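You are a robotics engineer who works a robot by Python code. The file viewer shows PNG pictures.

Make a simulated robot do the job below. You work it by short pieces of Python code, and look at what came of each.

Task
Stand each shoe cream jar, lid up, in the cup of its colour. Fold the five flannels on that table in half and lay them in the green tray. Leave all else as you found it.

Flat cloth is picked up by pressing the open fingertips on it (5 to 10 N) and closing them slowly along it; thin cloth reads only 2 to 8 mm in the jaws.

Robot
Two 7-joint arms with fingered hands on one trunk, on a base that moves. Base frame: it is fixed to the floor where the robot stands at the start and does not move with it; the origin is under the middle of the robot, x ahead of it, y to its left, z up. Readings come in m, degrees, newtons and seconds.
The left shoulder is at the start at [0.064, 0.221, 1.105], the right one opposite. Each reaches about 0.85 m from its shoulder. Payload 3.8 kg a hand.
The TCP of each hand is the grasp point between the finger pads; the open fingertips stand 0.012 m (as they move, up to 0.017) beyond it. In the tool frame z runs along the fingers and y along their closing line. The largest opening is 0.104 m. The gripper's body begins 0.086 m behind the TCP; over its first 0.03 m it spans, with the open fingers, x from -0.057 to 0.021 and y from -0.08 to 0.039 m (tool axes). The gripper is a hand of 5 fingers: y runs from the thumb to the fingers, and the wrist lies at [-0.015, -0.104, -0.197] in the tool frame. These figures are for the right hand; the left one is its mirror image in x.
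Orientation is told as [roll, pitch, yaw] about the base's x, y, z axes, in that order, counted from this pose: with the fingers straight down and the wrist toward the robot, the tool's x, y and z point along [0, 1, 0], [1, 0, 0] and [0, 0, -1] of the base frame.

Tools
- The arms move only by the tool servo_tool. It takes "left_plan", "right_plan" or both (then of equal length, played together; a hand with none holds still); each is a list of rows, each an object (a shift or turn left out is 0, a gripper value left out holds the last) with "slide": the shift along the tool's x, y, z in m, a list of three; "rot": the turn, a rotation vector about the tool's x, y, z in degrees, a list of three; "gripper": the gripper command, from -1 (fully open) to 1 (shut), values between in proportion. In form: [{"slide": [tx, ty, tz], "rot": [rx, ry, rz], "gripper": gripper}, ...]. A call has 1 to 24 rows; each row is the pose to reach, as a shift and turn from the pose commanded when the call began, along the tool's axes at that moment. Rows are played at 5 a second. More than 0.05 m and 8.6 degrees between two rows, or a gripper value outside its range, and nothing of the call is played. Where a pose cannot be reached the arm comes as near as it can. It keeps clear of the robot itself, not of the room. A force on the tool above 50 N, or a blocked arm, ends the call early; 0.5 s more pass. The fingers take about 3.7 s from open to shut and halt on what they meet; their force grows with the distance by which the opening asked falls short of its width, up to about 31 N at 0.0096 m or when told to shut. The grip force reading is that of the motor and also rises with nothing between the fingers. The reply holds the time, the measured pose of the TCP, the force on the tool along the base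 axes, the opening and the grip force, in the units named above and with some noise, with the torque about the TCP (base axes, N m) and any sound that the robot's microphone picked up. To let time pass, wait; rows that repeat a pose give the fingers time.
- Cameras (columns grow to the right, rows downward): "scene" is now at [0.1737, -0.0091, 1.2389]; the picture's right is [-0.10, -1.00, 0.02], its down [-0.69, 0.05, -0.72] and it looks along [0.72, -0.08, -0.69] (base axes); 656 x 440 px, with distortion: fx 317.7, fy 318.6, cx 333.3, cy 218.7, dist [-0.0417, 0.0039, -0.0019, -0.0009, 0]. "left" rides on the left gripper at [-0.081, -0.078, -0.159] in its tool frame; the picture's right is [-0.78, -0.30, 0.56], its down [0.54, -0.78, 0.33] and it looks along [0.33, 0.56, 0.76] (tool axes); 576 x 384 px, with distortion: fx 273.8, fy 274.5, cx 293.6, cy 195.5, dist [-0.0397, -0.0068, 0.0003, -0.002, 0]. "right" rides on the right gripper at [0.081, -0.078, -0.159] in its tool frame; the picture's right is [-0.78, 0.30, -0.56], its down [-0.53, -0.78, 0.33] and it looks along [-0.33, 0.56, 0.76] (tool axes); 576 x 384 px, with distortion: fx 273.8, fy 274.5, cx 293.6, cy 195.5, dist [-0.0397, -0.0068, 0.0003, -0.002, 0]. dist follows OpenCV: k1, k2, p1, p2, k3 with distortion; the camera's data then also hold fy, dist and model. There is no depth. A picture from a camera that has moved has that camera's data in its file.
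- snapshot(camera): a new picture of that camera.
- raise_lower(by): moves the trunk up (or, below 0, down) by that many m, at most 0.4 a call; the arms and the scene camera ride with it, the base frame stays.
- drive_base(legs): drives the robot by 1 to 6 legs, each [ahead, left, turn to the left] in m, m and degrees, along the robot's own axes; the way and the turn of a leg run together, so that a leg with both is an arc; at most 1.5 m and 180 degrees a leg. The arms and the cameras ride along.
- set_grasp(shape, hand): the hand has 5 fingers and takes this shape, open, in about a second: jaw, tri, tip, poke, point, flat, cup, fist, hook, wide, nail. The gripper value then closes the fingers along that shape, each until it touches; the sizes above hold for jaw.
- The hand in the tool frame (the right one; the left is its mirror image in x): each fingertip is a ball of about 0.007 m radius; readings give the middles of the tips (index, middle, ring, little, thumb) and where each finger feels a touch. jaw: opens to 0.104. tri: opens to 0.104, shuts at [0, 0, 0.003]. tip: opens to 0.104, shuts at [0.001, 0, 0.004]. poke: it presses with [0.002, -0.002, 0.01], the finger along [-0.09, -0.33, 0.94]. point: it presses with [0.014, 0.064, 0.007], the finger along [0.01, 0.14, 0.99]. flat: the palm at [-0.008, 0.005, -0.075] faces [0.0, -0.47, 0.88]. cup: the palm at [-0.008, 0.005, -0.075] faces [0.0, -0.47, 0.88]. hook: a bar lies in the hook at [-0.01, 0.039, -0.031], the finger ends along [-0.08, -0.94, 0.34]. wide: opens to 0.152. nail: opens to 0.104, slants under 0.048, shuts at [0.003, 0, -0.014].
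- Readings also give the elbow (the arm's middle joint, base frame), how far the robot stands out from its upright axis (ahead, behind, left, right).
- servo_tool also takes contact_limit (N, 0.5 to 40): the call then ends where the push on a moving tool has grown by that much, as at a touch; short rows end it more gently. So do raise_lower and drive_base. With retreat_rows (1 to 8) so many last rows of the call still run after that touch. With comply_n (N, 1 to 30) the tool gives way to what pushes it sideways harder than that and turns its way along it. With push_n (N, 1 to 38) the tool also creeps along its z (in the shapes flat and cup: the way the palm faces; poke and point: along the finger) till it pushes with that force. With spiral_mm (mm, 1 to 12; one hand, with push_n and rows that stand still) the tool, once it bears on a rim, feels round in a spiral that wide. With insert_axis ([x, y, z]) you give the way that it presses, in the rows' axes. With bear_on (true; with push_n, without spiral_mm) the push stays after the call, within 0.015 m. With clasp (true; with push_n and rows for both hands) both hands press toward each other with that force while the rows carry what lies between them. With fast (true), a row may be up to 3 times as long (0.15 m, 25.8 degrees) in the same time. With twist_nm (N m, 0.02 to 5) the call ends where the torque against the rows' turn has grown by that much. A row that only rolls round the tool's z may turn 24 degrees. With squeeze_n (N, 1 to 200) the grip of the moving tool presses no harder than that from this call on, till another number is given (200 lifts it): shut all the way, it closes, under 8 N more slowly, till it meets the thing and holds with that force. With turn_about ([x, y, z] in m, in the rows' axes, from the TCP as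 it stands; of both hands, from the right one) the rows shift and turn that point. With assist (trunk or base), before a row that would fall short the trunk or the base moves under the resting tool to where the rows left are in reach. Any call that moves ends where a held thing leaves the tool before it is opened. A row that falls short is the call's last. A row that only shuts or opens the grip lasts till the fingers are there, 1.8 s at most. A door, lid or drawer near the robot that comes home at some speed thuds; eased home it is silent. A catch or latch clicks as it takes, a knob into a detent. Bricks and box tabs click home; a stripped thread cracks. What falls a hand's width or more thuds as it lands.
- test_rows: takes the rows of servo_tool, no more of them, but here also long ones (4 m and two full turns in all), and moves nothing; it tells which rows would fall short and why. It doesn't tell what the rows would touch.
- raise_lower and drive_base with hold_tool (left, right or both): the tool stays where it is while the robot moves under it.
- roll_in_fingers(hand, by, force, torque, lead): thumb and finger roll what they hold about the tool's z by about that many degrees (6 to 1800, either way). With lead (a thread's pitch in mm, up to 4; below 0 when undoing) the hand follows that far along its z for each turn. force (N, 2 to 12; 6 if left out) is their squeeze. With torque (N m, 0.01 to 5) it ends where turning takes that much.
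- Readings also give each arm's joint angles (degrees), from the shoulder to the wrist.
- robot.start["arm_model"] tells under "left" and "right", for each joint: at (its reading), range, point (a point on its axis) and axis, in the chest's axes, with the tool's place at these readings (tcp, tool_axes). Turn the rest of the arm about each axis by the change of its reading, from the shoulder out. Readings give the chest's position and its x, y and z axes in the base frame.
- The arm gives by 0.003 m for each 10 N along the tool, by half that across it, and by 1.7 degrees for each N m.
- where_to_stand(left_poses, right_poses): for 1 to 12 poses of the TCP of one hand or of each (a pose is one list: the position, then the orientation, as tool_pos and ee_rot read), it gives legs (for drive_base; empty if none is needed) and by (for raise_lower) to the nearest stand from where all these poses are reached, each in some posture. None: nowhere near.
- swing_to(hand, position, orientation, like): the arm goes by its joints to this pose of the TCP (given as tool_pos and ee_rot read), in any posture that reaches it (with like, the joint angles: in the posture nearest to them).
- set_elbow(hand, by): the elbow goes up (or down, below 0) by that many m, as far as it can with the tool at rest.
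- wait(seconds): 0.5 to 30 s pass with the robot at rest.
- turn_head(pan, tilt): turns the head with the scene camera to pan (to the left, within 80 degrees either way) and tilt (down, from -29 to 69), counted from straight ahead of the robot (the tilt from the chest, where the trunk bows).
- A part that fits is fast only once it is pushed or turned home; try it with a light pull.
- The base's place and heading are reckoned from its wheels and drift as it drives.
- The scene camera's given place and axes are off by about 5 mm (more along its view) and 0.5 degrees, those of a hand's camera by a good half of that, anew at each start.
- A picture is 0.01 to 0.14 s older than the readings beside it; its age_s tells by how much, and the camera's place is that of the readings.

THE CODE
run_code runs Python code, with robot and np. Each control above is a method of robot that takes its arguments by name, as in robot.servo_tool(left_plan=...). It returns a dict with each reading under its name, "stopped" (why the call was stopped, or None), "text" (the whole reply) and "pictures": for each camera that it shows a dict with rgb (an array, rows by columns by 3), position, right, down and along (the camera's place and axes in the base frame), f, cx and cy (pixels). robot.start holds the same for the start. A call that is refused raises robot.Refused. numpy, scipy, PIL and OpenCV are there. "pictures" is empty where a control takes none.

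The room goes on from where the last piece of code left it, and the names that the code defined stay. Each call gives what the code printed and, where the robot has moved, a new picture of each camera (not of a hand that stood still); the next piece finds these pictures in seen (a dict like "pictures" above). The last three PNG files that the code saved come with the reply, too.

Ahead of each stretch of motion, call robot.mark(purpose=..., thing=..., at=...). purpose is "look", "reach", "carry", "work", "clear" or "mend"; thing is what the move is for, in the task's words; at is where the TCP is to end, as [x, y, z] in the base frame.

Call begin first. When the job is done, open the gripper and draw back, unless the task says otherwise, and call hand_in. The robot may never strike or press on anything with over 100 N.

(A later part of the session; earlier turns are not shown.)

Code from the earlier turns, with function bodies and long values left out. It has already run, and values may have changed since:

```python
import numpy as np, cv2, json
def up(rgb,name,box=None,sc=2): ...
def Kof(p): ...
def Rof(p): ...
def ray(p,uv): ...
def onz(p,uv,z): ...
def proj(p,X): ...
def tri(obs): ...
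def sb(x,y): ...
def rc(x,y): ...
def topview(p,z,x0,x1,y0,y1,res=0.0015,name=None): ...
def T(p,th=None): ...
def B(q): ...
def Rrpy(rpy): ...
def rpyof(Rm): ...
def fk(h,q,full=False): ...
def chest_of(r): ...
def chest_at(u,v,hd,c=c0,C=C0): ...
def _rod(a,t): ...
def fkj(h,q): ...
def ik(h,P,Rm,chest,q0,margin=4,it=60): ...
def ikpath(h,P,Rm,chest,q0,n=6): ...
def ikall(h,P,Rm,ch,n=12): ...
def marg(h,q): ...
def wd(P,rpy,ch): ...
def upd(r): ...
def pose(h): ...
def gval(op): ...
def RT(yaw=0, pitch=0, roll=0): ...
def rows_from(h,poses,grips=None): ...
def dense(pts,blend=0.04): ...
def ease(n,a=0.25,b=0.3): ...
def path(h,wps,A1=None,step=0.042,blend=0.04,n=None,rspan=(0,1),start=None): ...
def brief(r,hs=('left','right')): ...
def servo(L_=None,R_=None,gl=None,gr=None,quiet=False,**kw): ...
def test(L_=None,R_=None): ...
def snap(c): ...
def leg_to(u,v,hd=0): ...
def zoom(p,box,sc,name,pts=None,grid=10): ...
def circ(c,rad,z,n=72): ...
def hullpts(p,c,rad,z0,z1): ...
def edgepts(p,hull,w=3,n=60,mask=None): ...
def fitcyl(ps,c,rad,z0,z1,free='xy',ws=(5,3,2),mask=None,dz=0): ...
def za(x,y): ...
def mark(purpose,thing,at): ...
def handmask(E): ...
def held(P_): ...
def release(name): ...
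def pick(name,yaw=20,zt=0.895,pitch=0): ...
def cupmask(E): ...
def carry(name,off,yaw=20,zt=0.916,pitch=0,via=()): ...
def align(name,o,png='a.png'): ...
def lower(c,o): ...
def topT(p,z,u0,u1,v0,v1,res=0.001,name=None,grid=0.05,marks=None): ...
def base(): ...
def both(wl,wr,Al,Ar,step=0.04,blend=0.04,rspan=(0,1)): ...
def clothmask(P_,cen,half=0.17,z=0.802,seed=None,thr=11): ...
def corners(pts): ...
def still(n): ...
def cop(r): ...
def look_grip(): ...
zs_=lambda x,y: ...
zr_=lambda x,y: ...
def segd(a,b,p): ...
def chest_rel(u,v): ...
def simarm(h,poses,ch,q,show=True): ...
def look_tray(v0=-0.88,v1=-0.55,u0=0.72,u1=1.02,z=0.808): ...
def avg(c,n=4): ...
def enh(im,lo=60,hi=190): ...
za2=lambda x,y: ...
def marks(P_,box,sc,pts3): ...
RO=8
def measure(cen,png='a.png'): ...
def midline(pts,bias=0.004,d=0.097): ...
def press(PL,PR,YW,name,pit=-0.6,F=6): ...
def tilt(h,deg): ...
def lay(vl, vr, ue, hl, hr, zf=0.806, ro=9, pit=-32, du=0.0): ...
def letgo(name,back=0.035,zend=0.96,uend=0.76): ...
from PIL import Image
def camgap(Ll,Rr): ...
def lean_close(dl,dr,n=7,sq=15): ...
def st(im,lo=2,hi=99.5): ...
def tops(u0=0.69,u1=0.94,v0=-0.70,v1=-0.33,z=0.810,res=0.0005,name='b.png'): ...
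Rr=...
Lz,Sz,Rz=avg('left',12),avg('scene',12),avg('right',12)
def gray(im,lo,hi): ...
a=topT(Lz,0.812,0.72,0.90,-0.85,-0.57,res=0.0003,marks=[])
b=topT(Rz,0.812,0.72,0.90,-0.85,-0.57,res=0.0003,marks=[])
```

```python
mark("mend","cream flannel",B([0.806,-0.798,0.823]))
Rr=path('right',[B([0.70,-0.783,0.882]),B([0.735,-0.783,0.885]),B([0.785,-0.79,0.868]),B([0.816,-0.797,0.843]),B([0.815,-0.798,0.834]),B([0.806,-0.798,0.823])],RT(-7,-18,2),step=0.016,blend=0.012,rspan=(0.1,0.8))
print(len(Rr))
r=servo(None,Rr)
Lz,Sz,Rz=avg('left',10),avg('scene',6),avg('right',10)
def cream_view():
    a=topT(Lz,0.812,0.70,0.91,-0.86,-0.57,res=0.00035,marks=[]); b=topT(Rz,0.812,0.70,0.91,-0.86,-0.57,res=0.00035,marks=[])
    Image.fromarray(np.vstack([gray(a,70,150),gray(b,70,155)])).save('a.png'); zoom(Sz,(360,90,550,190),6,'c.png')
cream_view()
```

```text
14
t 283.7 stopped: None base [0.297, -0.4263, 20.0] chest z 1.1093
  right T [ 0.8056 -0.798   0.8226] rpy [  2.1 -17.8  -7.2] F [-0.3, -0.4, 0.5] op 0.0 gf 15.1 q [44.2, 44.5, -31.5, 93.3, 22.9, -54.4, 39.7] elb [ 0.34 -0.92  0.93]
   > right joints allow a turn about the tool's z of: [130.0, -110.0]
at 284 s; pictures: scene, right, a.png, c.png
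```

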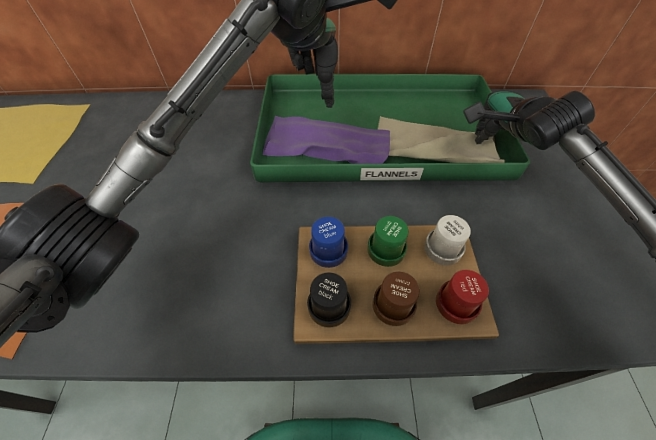

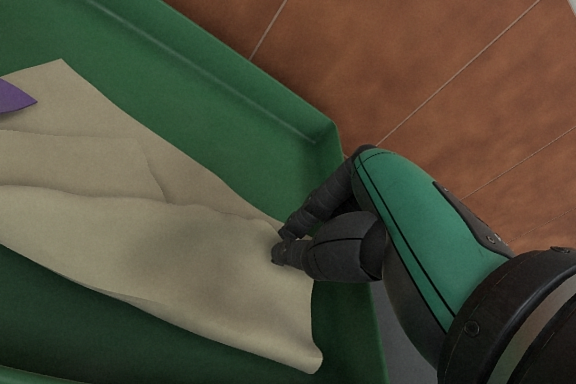

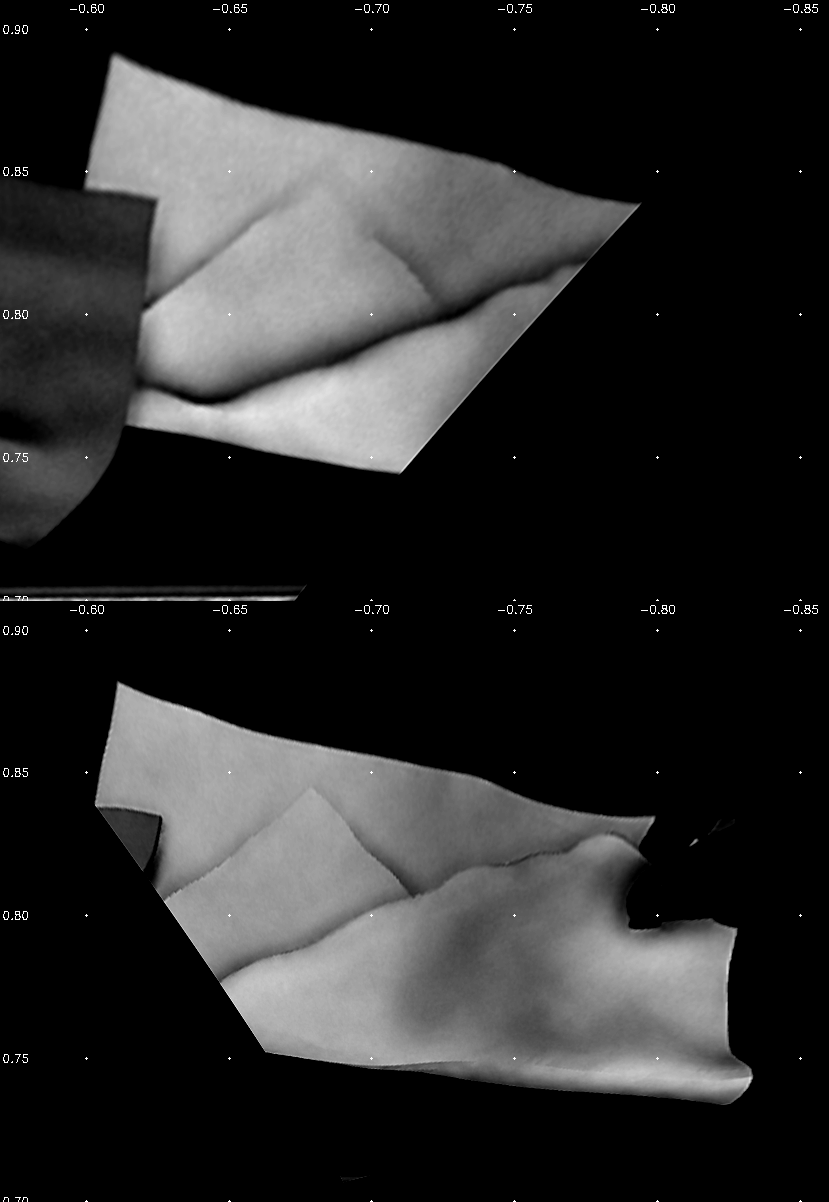

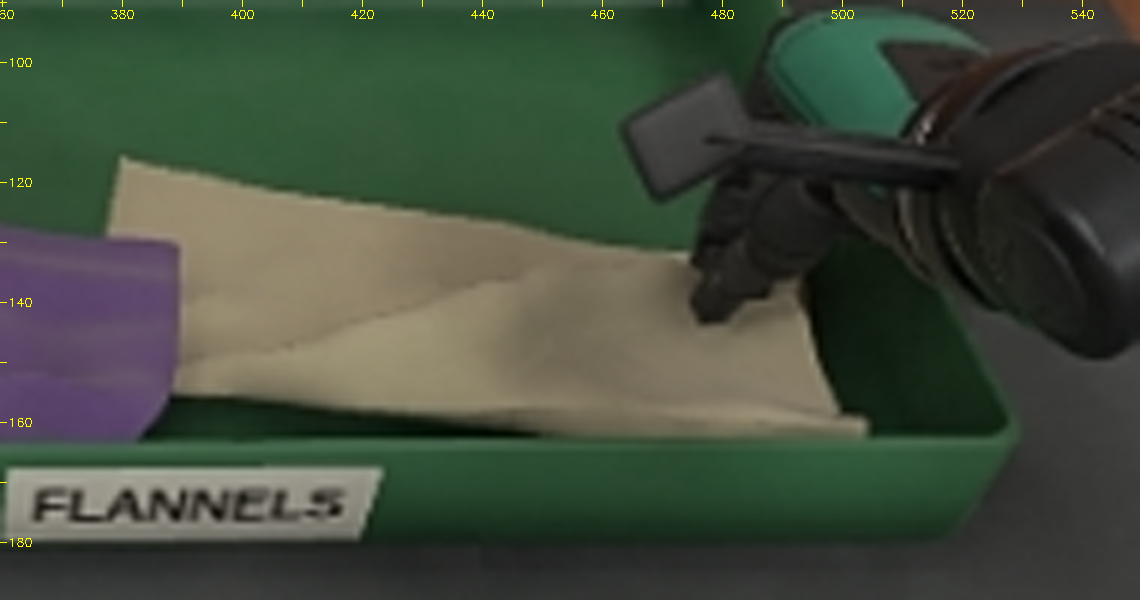

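```python
mark("mend","cream flannel",B([0.824,-0.681,0.822]))
Ll=path('left',[B([0.81,-0.63,0.90]),B([0.824,-0.681,0.86]),B([0.824,-0.681,0.835])],RT(-40,0,-16),step=0.035,blend=0.02,rspan=(0,0.7))
print(len(Ll),np.round(camgap(Ll,[pose('right')]*len(Ll))[:,0],3))
tx=robot.test_rows(left_plan=rows_from('left',Ll))['text']; print(tx[:300])
if tx.startswith('every'):
    r=servo(Ll,None,gl=[gval(0.004)]*len(Ll))
    Lz,Sz,Rz=avg('left',10),avg('scene',6),avg('right',10)
    p,A=pose('left'); tips=[p+A@np.array([0,y,0.004])+[0,0,0.812-p[2]] for y in (-0.009,0.009)]
    Image.fromarray(np.hstack([gray(marks(Lz,(220,170,400,350),4,tips),50,150),marks(Rz,(60,80,240,260),4,tips)])).save('a.png')
```

```text
10 [0.21  0.201 0.189 0.176 0.164 0.152 0.131 0.111 0.097 0.092]
left hand would fall short: row 7, 8, 9, 10 (row 7: the arm is stretched; short by 0.02 m and 2.0 degrees; the last pose is in reach with the trunk moved by -0.1 m; with assist the robot looks for a place from which the rows are in reach)
left fingertips at the last pose, as now bent (base frame): [
at 284 s; pictures: scene
```

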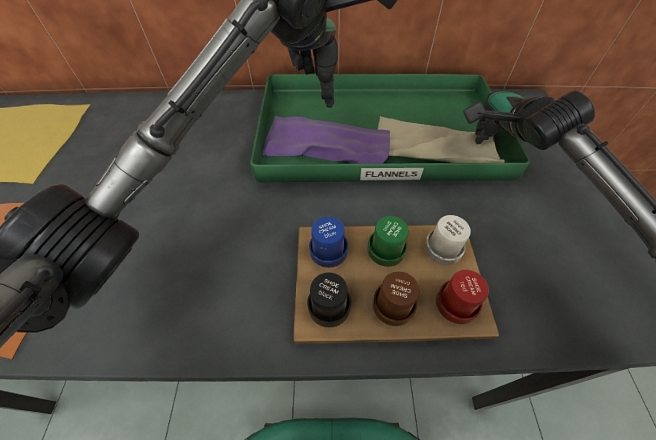

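```python
Al=RT(-30,-20,-16)
def tcp_for(tip,A,loc): return B(tip)-A@np.array(loc)
TH_=[0,-0.009,0.003]
pe=tcp_for([0.826,-0.681,0.832],Al,TH_)
Ll=path('left',[B([0.81,-0.63,0.90]),pe+[0,0,0.025],pe],Al,step=0.035,blend=0.02,rspan=(0,0.7))
print(T(pe),len(Ll),np.round(camgap(Ll,[pose('right')]*len(Ll))[:,0],3))
chk=Ll+[(pe-[0,0,0.014],Al),(tcp_for([0.875,-0.62,0.818],RT(-20,-22,-16),TH_),RT(-20,-22,-16))]
tx=robot.test_rows(left_plan=rows_from('left',chk))['text']; print(tx[:300])
if tx.startswith('every') and camgap(Ll,[pose('right')]*len(Ll))[:,0].min()>0.06:
    r=servo(Ll,None,gl=[gval(0.004)]*len(Ll))
    Lz,Sz,Rz=avg('left',10),avg('scene',6),avg('right',10)
    p,A=pose('left'); t_=p+A@np.array(TH_); tips=[t_,np.r_[t_[:2],0.812]]
    Image.fromarray(np.hstack([gray(marks(Lz,(220,170,400,350),4,tips),50,150),marks(Rz,(20,20,200,200),4,tips)])).save('a.png')
```

```text
[ 0.8329 -0.684   0.8378] 9 [0.208 0.195 0.177 0.158 0.139 0.116 0.086 0.07  0.066]
every row is in reach
left fingertips at the last pose, as now bent (base frame): [[1.069, -0.283, 0.832], [1.022, -0.26, 0.863], [1.018, -0.243, 0.866], [1.016, -0.229, 0.867], [1.016, -0.283, 0.811]]
t 285.9 stopped: None base [0.297, -0.4263, 20.0] chest z 1.1094
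  left T [ 0.8325 -0.6843  0.8379] rpy [-15.9 -20.  -30.1] F [1.1, 0.4, -0.1] op 0.0029 gf 0.1 q [76.3, -8.3, -59.6, 39.2, 56.1, -31.4, 9.0] elb [ 0.46 -0.35  1.  ]
   > left joints allow a turn about the tool's z of: [0.0, -50.0]
at 286 s; pictures: scene, left, a.png
```

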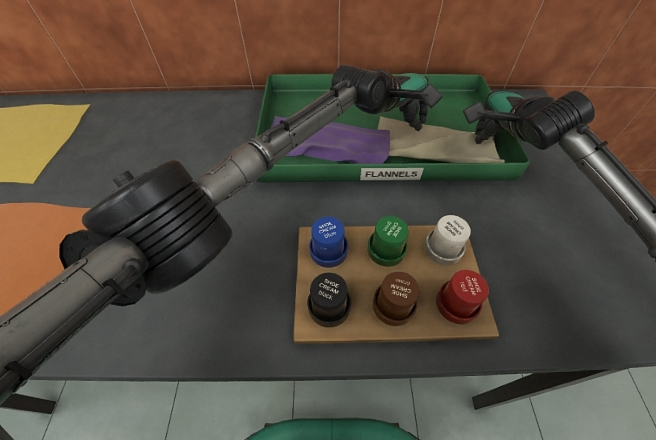

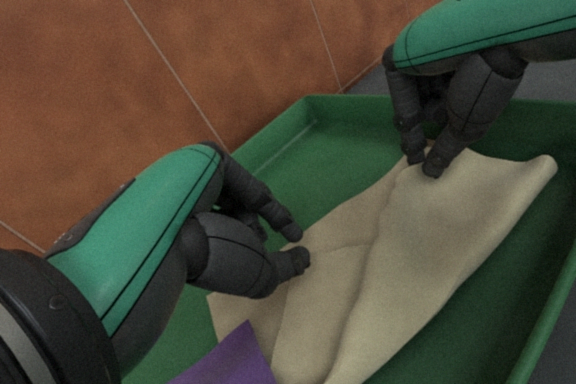

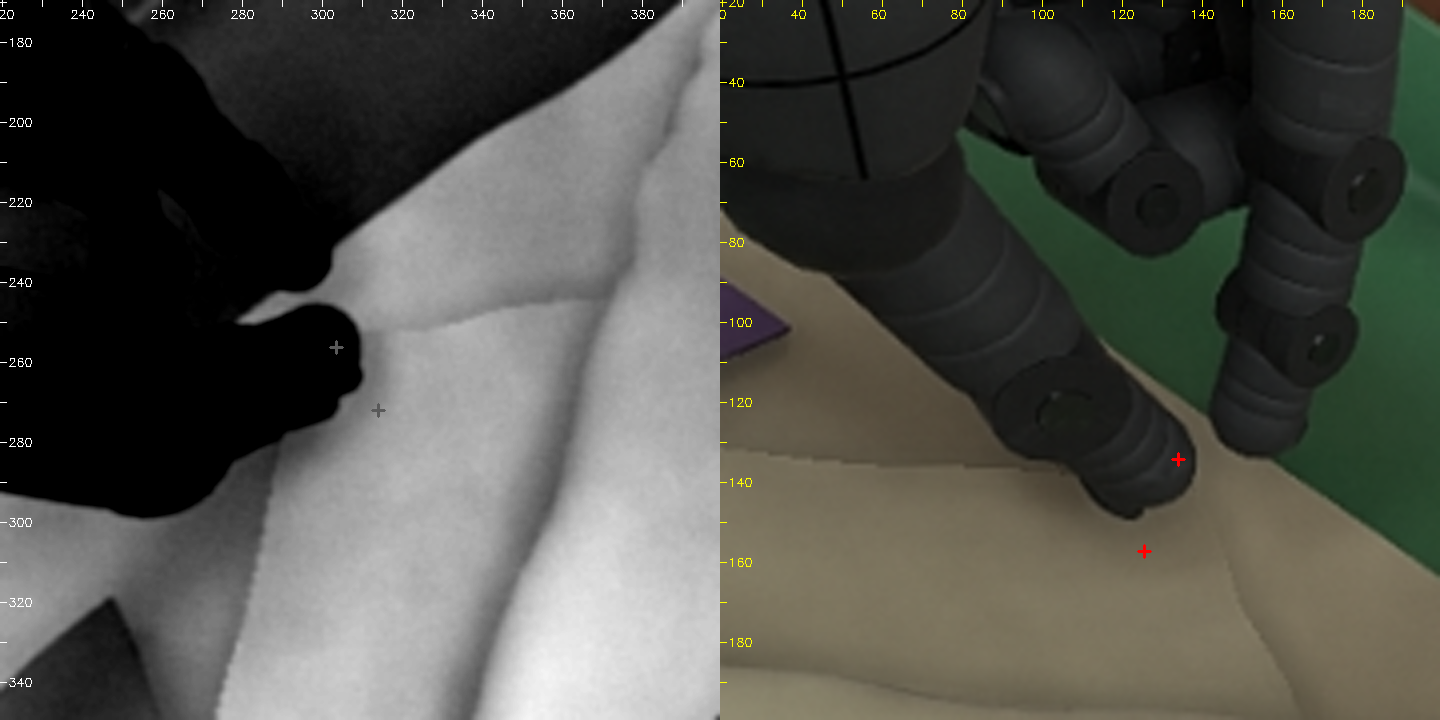

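```python
pl,Al=pose('left'); pr,Ar=pose('right')
servo([(pl-[0,0,0.006],Al),(pl-[0,0,0.011],Al)],[(pr-[0,0,0.001],Ar)]*2,quiet=True)
r=servo(*still(4),push_n=3.5); cop(r)
pl,Al=pose('left'); tip0=T(pl+Al@np.array(TH_)); print('tip',tip0)
```

```text
t 288.0 stopped: None base [0.297, -0.4263, 20.0] chest z 1.1091
  left T [ 0.8325 -0.686   0.8249] rpy [-16.  -20.  -30.1] F [0.1, 0.4, 2.6] op 0.0023 gf 0.0 q [77.2, -9.3, -63.2, 35.5, 60.8, -28.5, 7.2] elb [ 0.46 -0.35  1.  ]
  right T [ 0.8053 -0.7975  0.8216] rpy [  2.1 -17.8  -7.1] F [-0.4, -0.9, 3.0] op 0.0 gf 15.0 q [44.2, 44.3, -31.5, 93.1, 22.9, -54.2, 39.6] elb [ 0.34 -0.91  0.93]
   > left joints allow a turn about the tool's z of: [0.0, 0.0]
   > right joints allow a turn about the tool's z of: [130.0, -110.0]
left F [0.231  0.3415 2.6   ] M [-0.0392  0.0675 -0.04  ] cop u,v [-0.027  -0.0165]
right F [-0.6842 -0.7085  3.    ] M [0.0581 0.0427 0.05  ] cop u,v [-0.0117  0.022 ]
tip [ 0.8257 -0.683   0.8191]
at 288 s; pictures: scene, left
```

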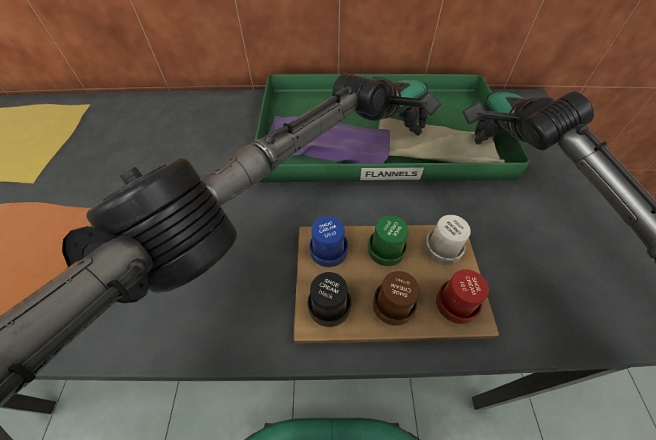

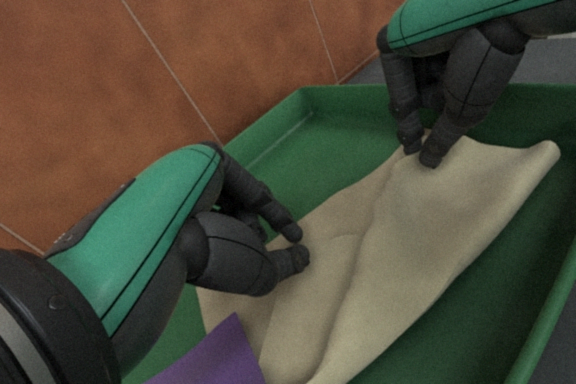

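```python
upd(robot.servo_tool(right_plan=[{'slide':[0,0,0],'rot':[0,0,0]}]*3,push_n=7,bear_on=True))
pl,Al=pose('left'); tip0=T(pl+Al@np.array(TH_))
n=6; tgt=np.array([0.846,-0.648,tip0[2]])
Ll=[]
for i in range(n):
    f=(i+1)/n; A=RT(-30+6*f,-20-1*f,-16); Ll.append((tcp_for(tip0+(tgt-tip0)*f,A,TH_),A))
r=servo(Ll,None,push_n=2.5); cop(r)
Lz,Sz,Rz=avg('left',10),avg('scene',6),avg('right',10); cream_view()
```

```text
t 291.0 stopped: None base [0.297, -0.4263, 20.0] chest z 1.1095
  left T [ 0.8524 -0.654   0.8242] rpy [-16.2 -21.3 -24. ] F [0.5, -3.1, 7.2] op 0.0043 gf 0.0 q [76.1, -5.5, -63.6, 39.2, 51.5, -27.0, 18.8] elb [ 0.46 -0.33  0.99]
   > left joints allow a turn about the tool's z of: [0.0, -50.0]
left F [-0.5925 -3.0837  7.2   ] M [ 0.0275  0.1922 -0.05  ] cop u,v [-0.0258  0.0085]
right F [0.0354 1.2644 6.9   ] M [0.1316 0.0691 0.06  ] cop u,v [-0.0101  0.0171]
at 291 s; pictures: scene, left, a.png, c.png
```

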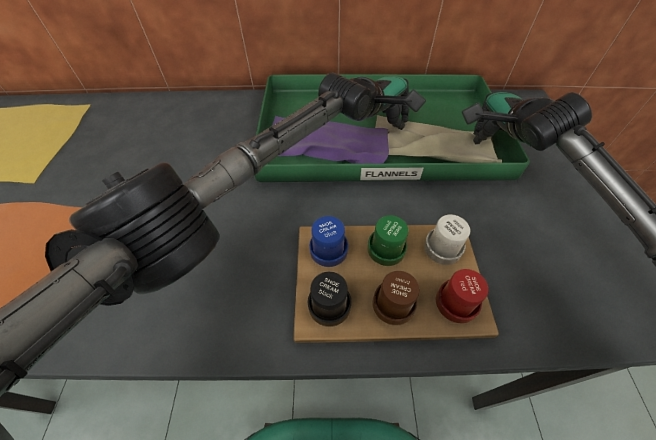

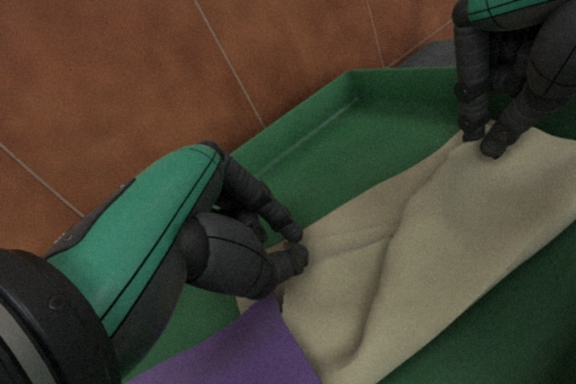

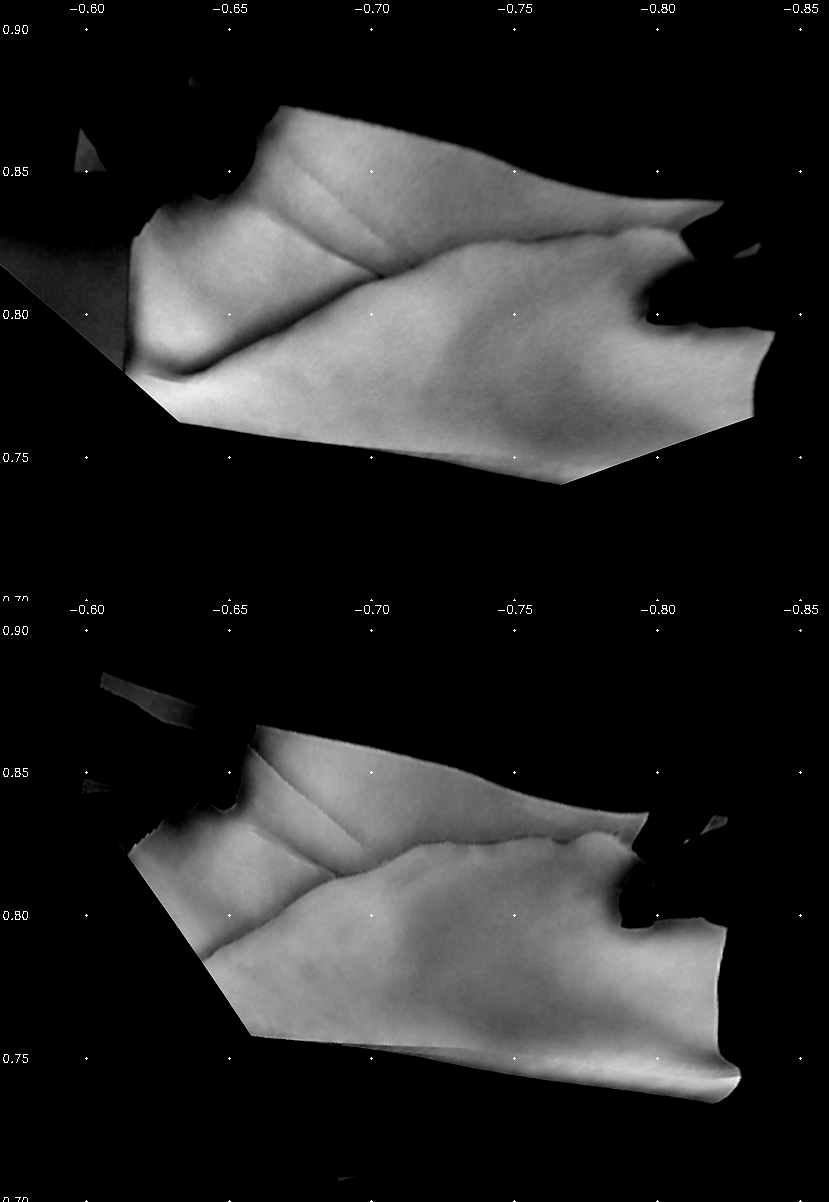

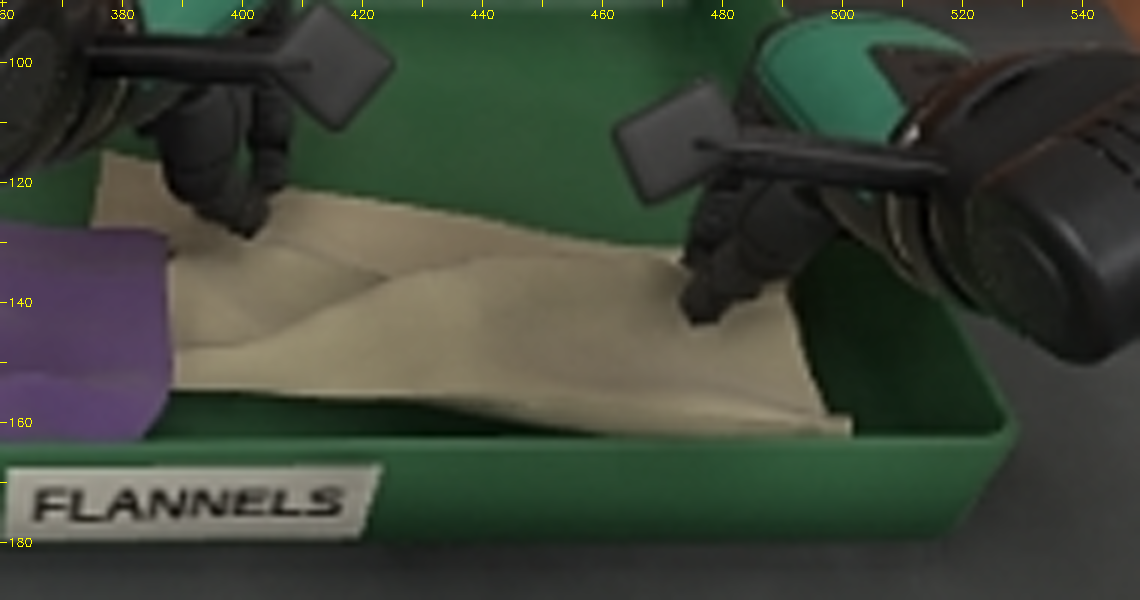

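```python
mark("mend","cream flannel",B([0.875,-0.622,0.825]))
pl,Al=pose('left'); tip0=T(pl+Al@np.array(TH_))
n=6; tgt=np.array([0.869,-0.616,tip0[2]+0.0006])
Ll=[]
for i in range(n):
    f=(i+1)/n; A=RT(-24+8*f,-21.3-1*f,-16); Ll.append((tcp_for(tip0+(tgt-tip0)*f+np.array([0.003,-0.002,0])*np.sin(np.pi*f),A,TH_),A))
r=servo(Ll,None,push_n=3); cop(r)
Lz,Sz,Rz=avg('left',10),avg('scene',6),avg('right',10); cream_view()
```

```text
t 292.8 stopped: None base [0.297, -0.4263, 20.0] chest z 1.1094
  left T [ 0.8756 -0.6186  0.8253] rpy [-16.1 -22.4 -15.9] F [0.0, -3.0, 7.4] op 0.0029 gf 0.1 q [75.2, -2.9, -62.4, 41.5, 36.6, -27.7, 34.5] elb [ 0.47 -0.32  0.99]
   > left joints allow a turn about the tool's z of: [0.0, -40.0]
left F [-1.028  -2.8184  7.4   ] M [-0.0656  0.141  -0.06  ] cop u,v [-0.0175 -0.0047]
right F [0.0697 1.3584 6.9   ] M [0.1376 0.0563 0.07  ] cop u,v [-0.0083  0.0178]
at 293 s; pictures: scene, left, a.png, c.png
```

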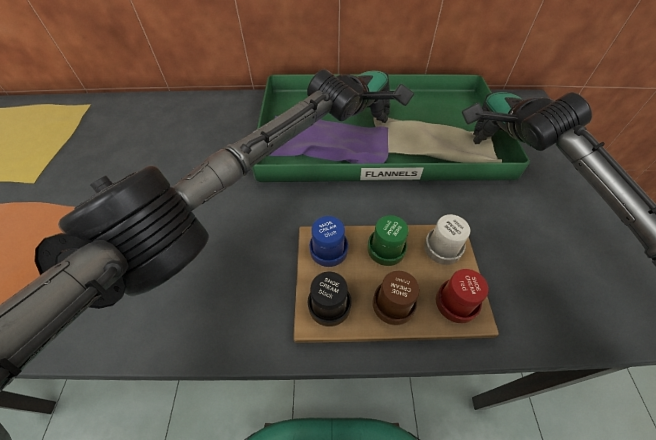

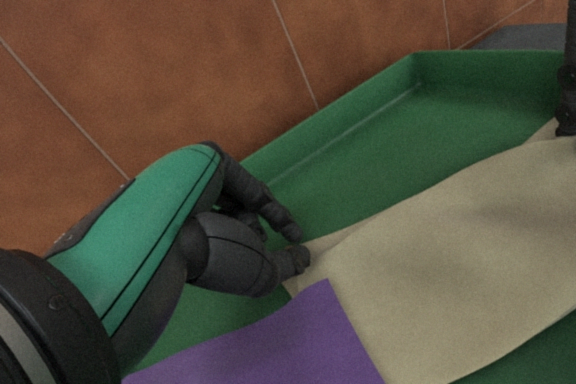

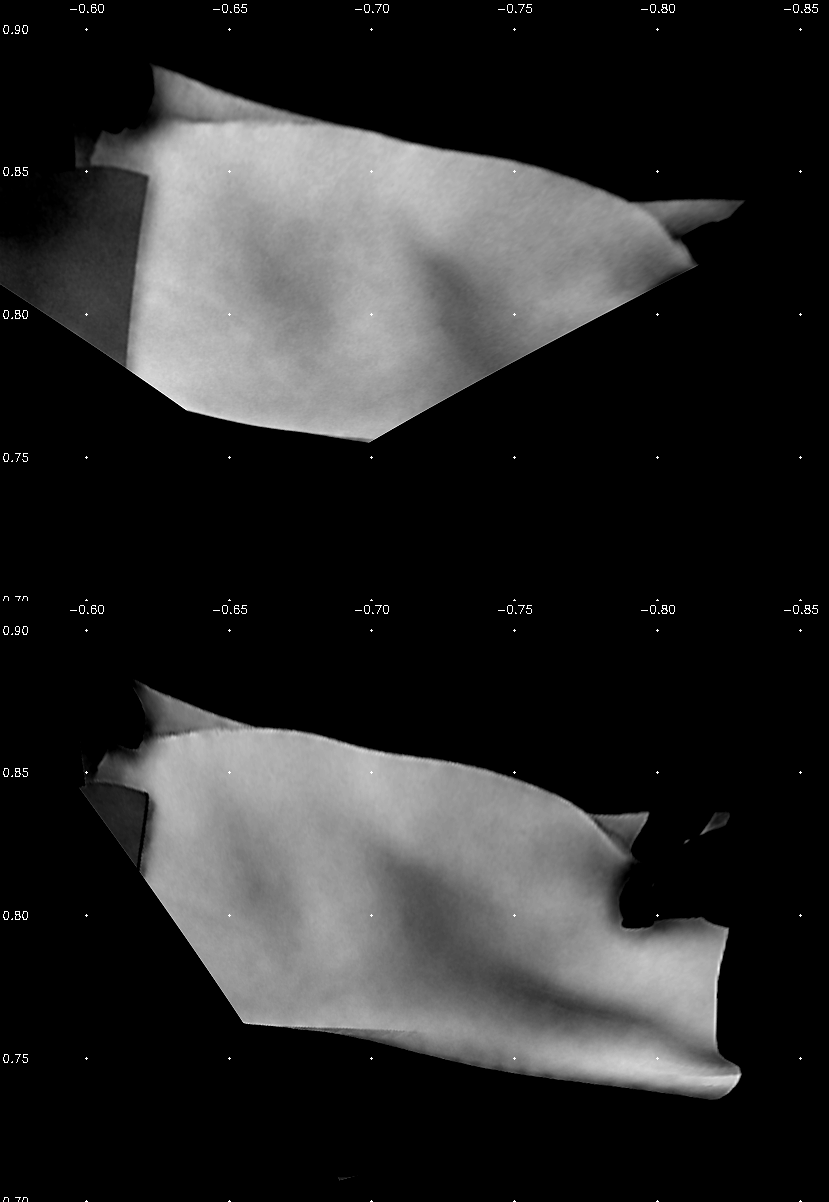

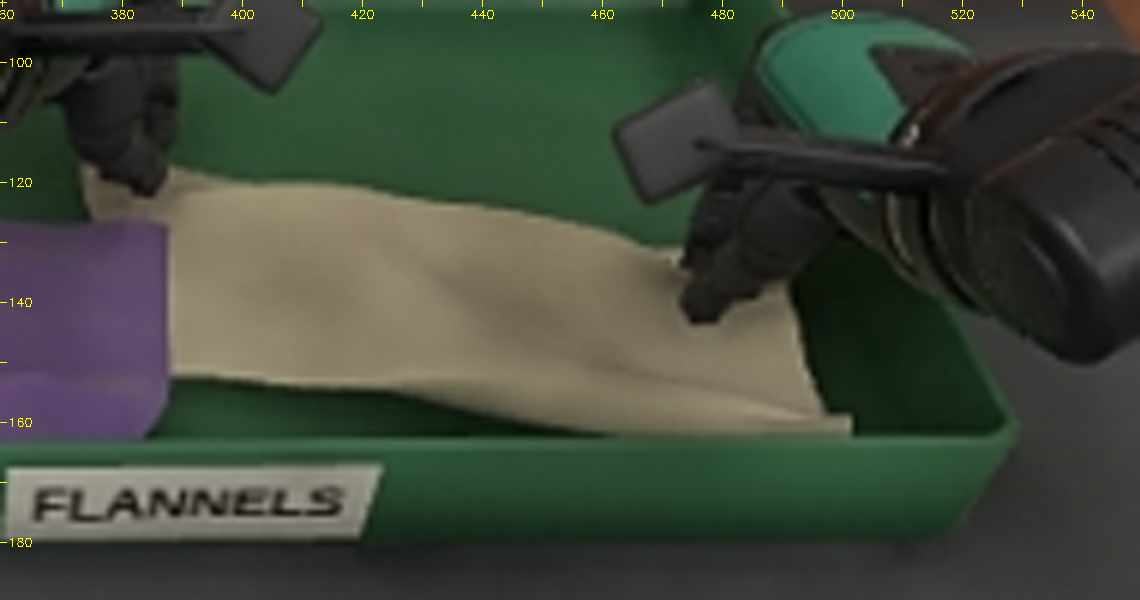

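```python
pl,Al=pose('left'); pr,Ar=pose('right'); a,b=T(pl),T(pr)
mark("clear","cream flannel",B([0.80,-0.76,0.90]))
n=4
Ll=[(pl+[0,0,0.004*(i+1)],Al) for i in range(n)]
Rr=[(pr+B([0.003*(i+1),0,0.0025*(i+1)]),Ar) for i in range(n)]
servo(Ll,Rr,gr=[gval(0.006*(i+1)) for i in range(n)],quiet=True)
Ll,Rr=both([B([0.85,-0.59,0.875]),B([0.79,-0.53,0.93])],[B(b+[0.012,0,0.04]),B([0.80,-0.745,0.915])],RT(0,-8,-8),RT(0,-8,8),step=0.03,blend=0.02,rspan=(0.1,1))
G=gval(0.042); n=len(Ll)
r=servo(Ll,Rr,gl=[G]*n,gr=[None]*2+[G]*(n-2))
Lz,Sz,Rz=avg('left',10),avg('scene',6),avg('right',10); cream_view()
```

```text
t 296.1 stopped: None base [0.297, -0.4263, 20.0] chest z 1.1091
  left T [ 0.7894 -0.5301  0.9301] rpy [-8.3 -8.2 -0. ] F [0.7, 0.4, -0.1] op 0.0415 gf 0.0 q [79.7, 14.3, -60.6, 83.0, 31.1, -78.0, 58.8] elb [ 0.47 -0.23  1.01]
  right T [ 0.8004 -0.745   0.9143] rpy [ 7.9 -8.   0.1] F [0.0, -0.2, 0.3] op 0.0409 gf 0.0 q [59.0, 40.5, -30.4, 91.4, 43.2, -71.8, 27.6] elb [ 0.39 -0.9   0.96]
   > left joints allow a turn about the tool's z of: [100.0, -80.0]
   > right joints allow a turn about the tool's z of: [120.0, -90.0]
at 296 s; pictures: scene, right, left, a.png, c.png
```

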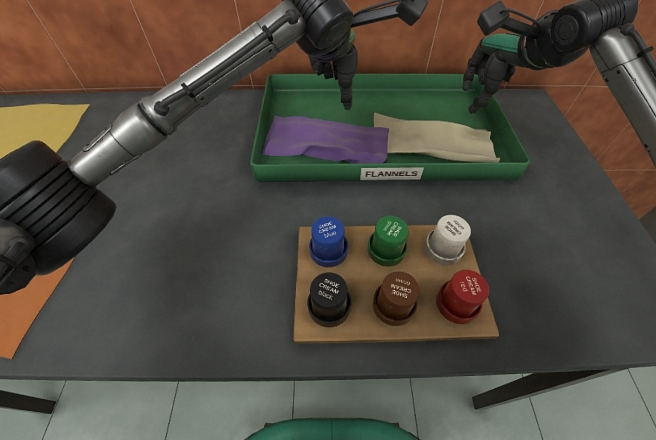

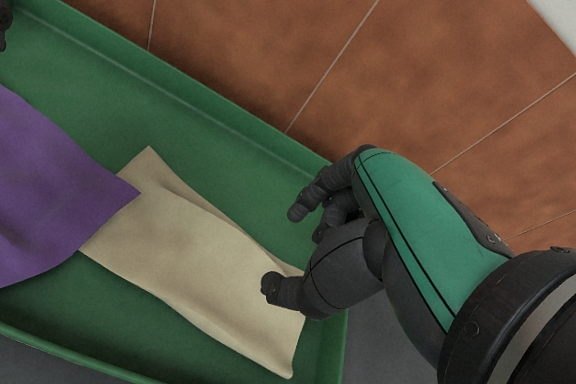

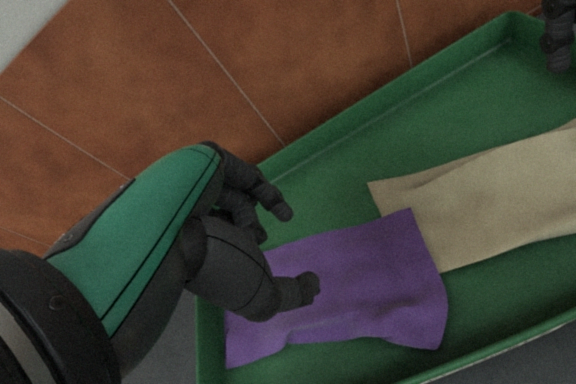

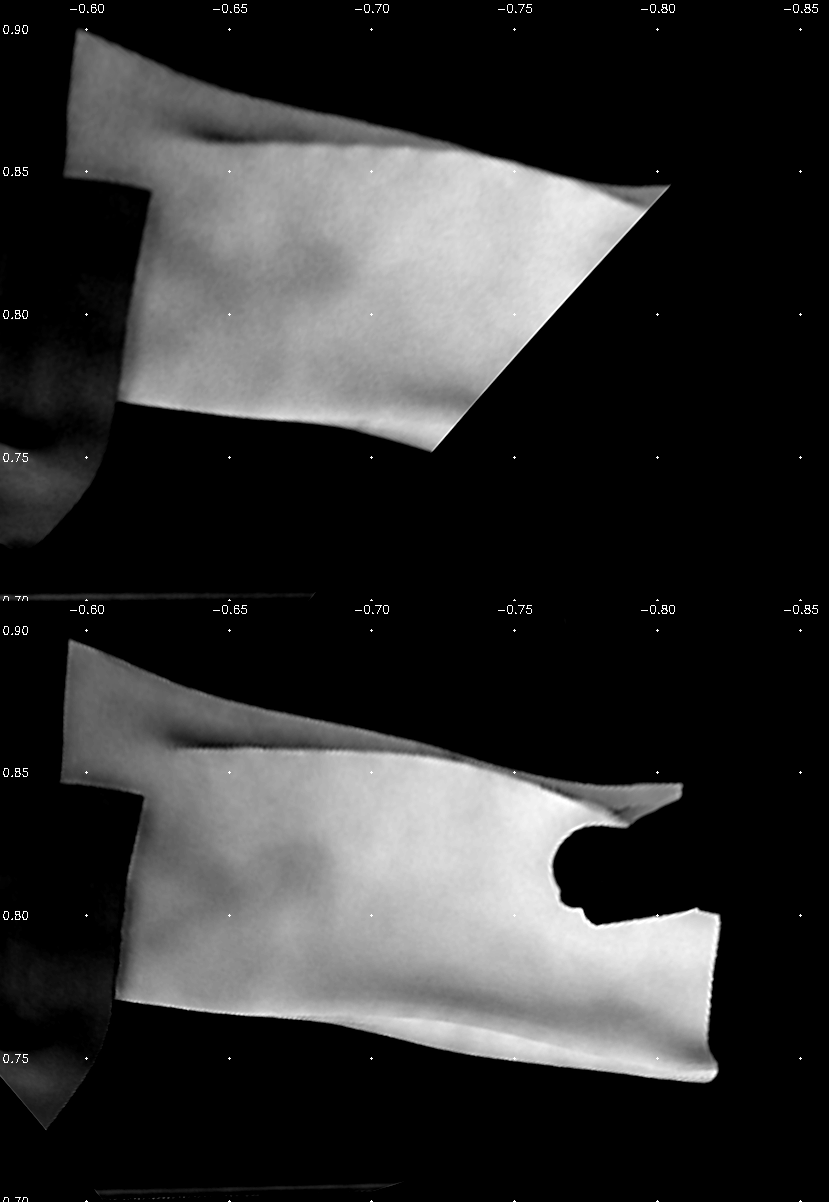

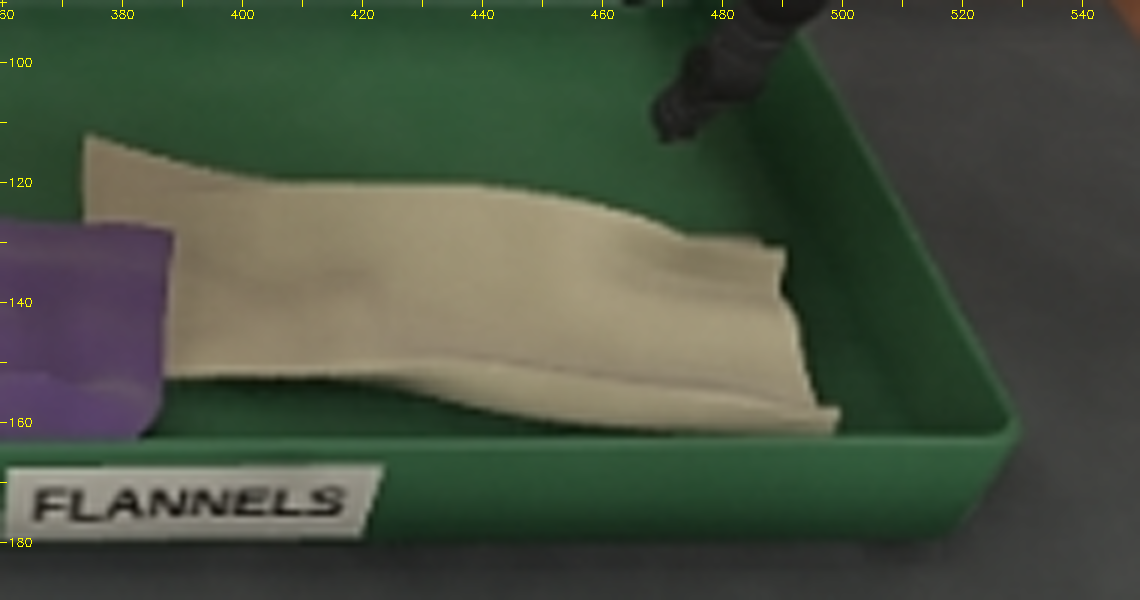

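```python
b0=base(); mark("clear","cream flannel",B([b0[0]+0.482,b0[1]-0.097,0.97]))
Ll,Rr=both([B([0.72,-0.47,0.965]),B([b0[0]+0.482,b0[1]+0.097,0.97])],[B([0.73,-0.68,0.96]),B([b0[0]+0.482,b0[1]-0.097,0.97])],RT(0,-0.5,-RO),RT(0,-0.5,RO),step=0.042,blend=0.04)
print(len(Ll),np.round(camgap(Ll,Rr)[:,0],3))
tx=robot.test_rows(left_plan=rows_from('left',Ll),right_plan=rows_from('right',Rr))['text']; print(tx[:100])
if tx.startswith('every'):
    r=servo(Ll,Rr)
    Lz,Sz,Rz=avg('left',10),avg('scene',10),avg('right',10); tops(v0=-0.87,res=0.0006)
    Image.fromarray(st(zoom(Sz,(245,90,515,180),5,None))).save('c.png')
```

```text
8 [0.1   0.097 0.094 0.09  0.086 0.082 0.079 0.078]
every row is in reach
left fingertips at the last pose, as now bent (base frame): [[0.743, -0.161, 0
t 298.2 stopped: None base [0.297, -0.4263, 20.0] chest z 1.1097
  left T [ 0.6143 -0.4057  0.9698] rpy [-8.1 -0.4 -0. ] F [0.5, 0.1, -0.6] op 0.0415 gf 0.1 q [69.8, 43.1, -46.0, 127.9, 49.8, -99.0, 65.1] elb [ 0.4 -0.1  1. ]
  right T [ 0.6148 -0.599   0.9698] rpy [ 8.2 -0.8 -0.4] F [0.2, -0.8, 0.7] op 0.0409 gf 0.1 q [61.8, 37.2, -37.5, 128.4, 43.5, -104.6, 59.8] elb [ 0.4  -0.88  0.97]
   > left joints allow a turn about the tool's z of: [230.0, -110.0]
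   > right joints allow a turn about the tool's z of: [110.0, -230.0]
at 298 s; pictures: scene, right, left, b.png, c.png
```

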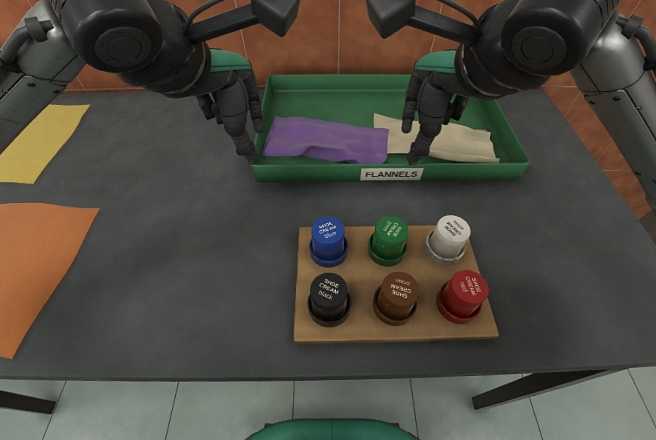

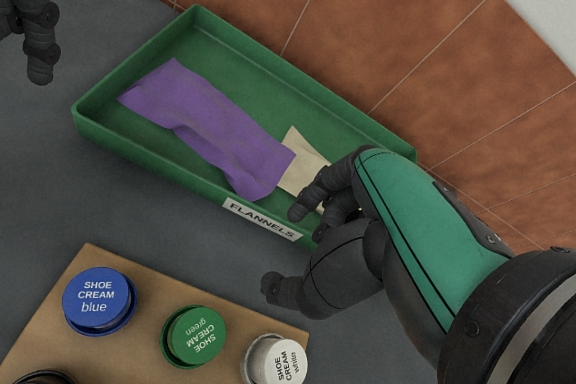

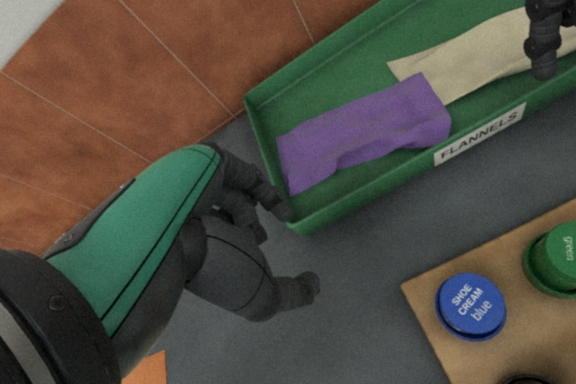

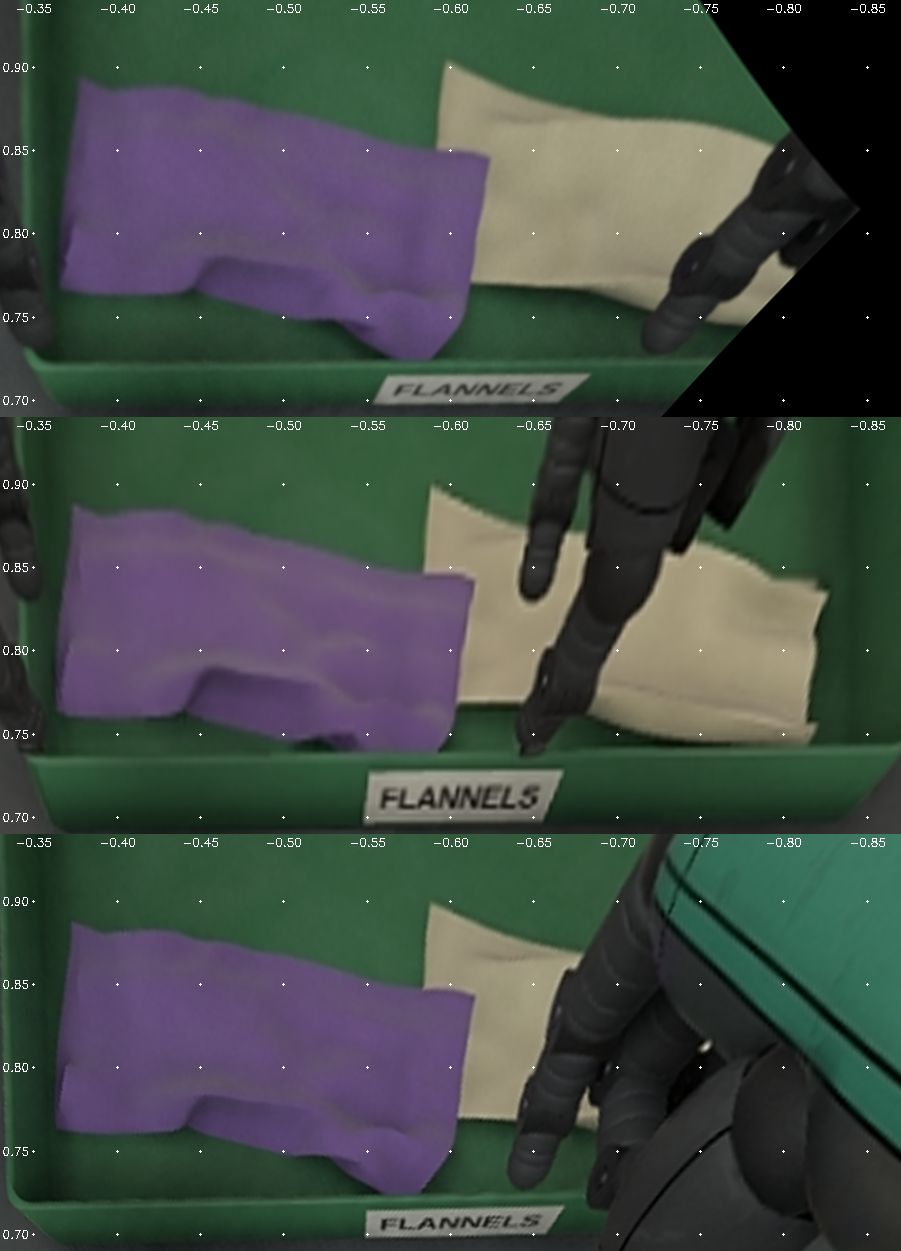

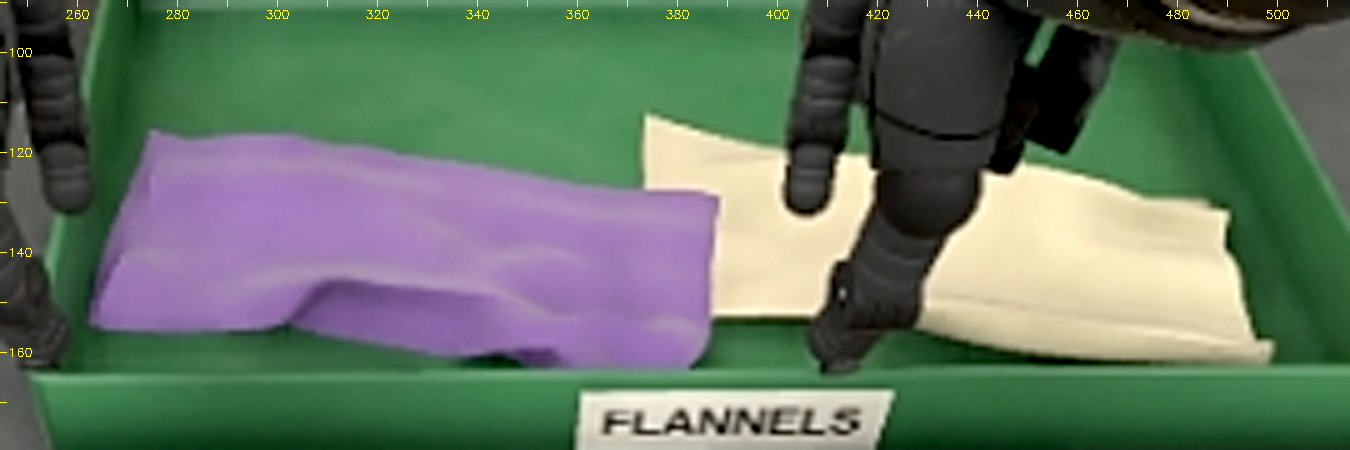

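```python
mark("reach","orange flannel",B([0.527,-0.062,0.97]))
r=upd(robot.drive_base(legs=[leg_to(0.045,0.035)])); brief(r); print(base())
Lz,Sz,Rz=avg('left',6),avg('scene',6),avg('right',6)
M=measure((0.527,0.035))
```

```text
t 302.2 stopped: None base [0.0316, 0.0506, 20.3] chest z 1.1096
  left T [0.5258 0.1342 0.9697] rpy [-8.1 -0.3  0.2] F [0.2, 0.0, -0.4] op 0.0415 gf 0.0 q [69.8, 43.0, -46.0, 127.8, 49.8, -99.1, 65.0] elb [0.31 0.44 1.  ]
  right T [ 0.5273 -0.0593  0.97  ] rpy [ 8.2 -0.7 -0.1] F [-0.1, -0.6, 0.3] op 0.0409 gf 0.0 q [61.7, 37.1, -37.4, 128.3, 43.6, -104.6, 59.6] elb [ 0.31 -0.34  0.97]
[0.047  0.0367 0.2611]
scene {'FL': array([0.6427, 0.1617]), 'FR': array([ 0.6347, -0.0787]), 'NL': array([0.3973, 0.1707]), 'NR': array([ 0.3903, -0.0697])} 60353
left {'FL': array([0.6452, 0.1592]), 'FR': array([ 0.6357, -0.0877]), 'NL': array([0.4293, 0.1677]), 'NR': array([ 0.3953, -0.0195])} 58794
right {'FL': array([0.6432, 0.1622]), 'FR': array([ 0.6368, -0.0805]), 'NL': array([0.4039, 0.1053]), 'NR': array([ 0.4273, -0.0737])} 56488
at 302 s; pictures: scene, right, left, a.png
```

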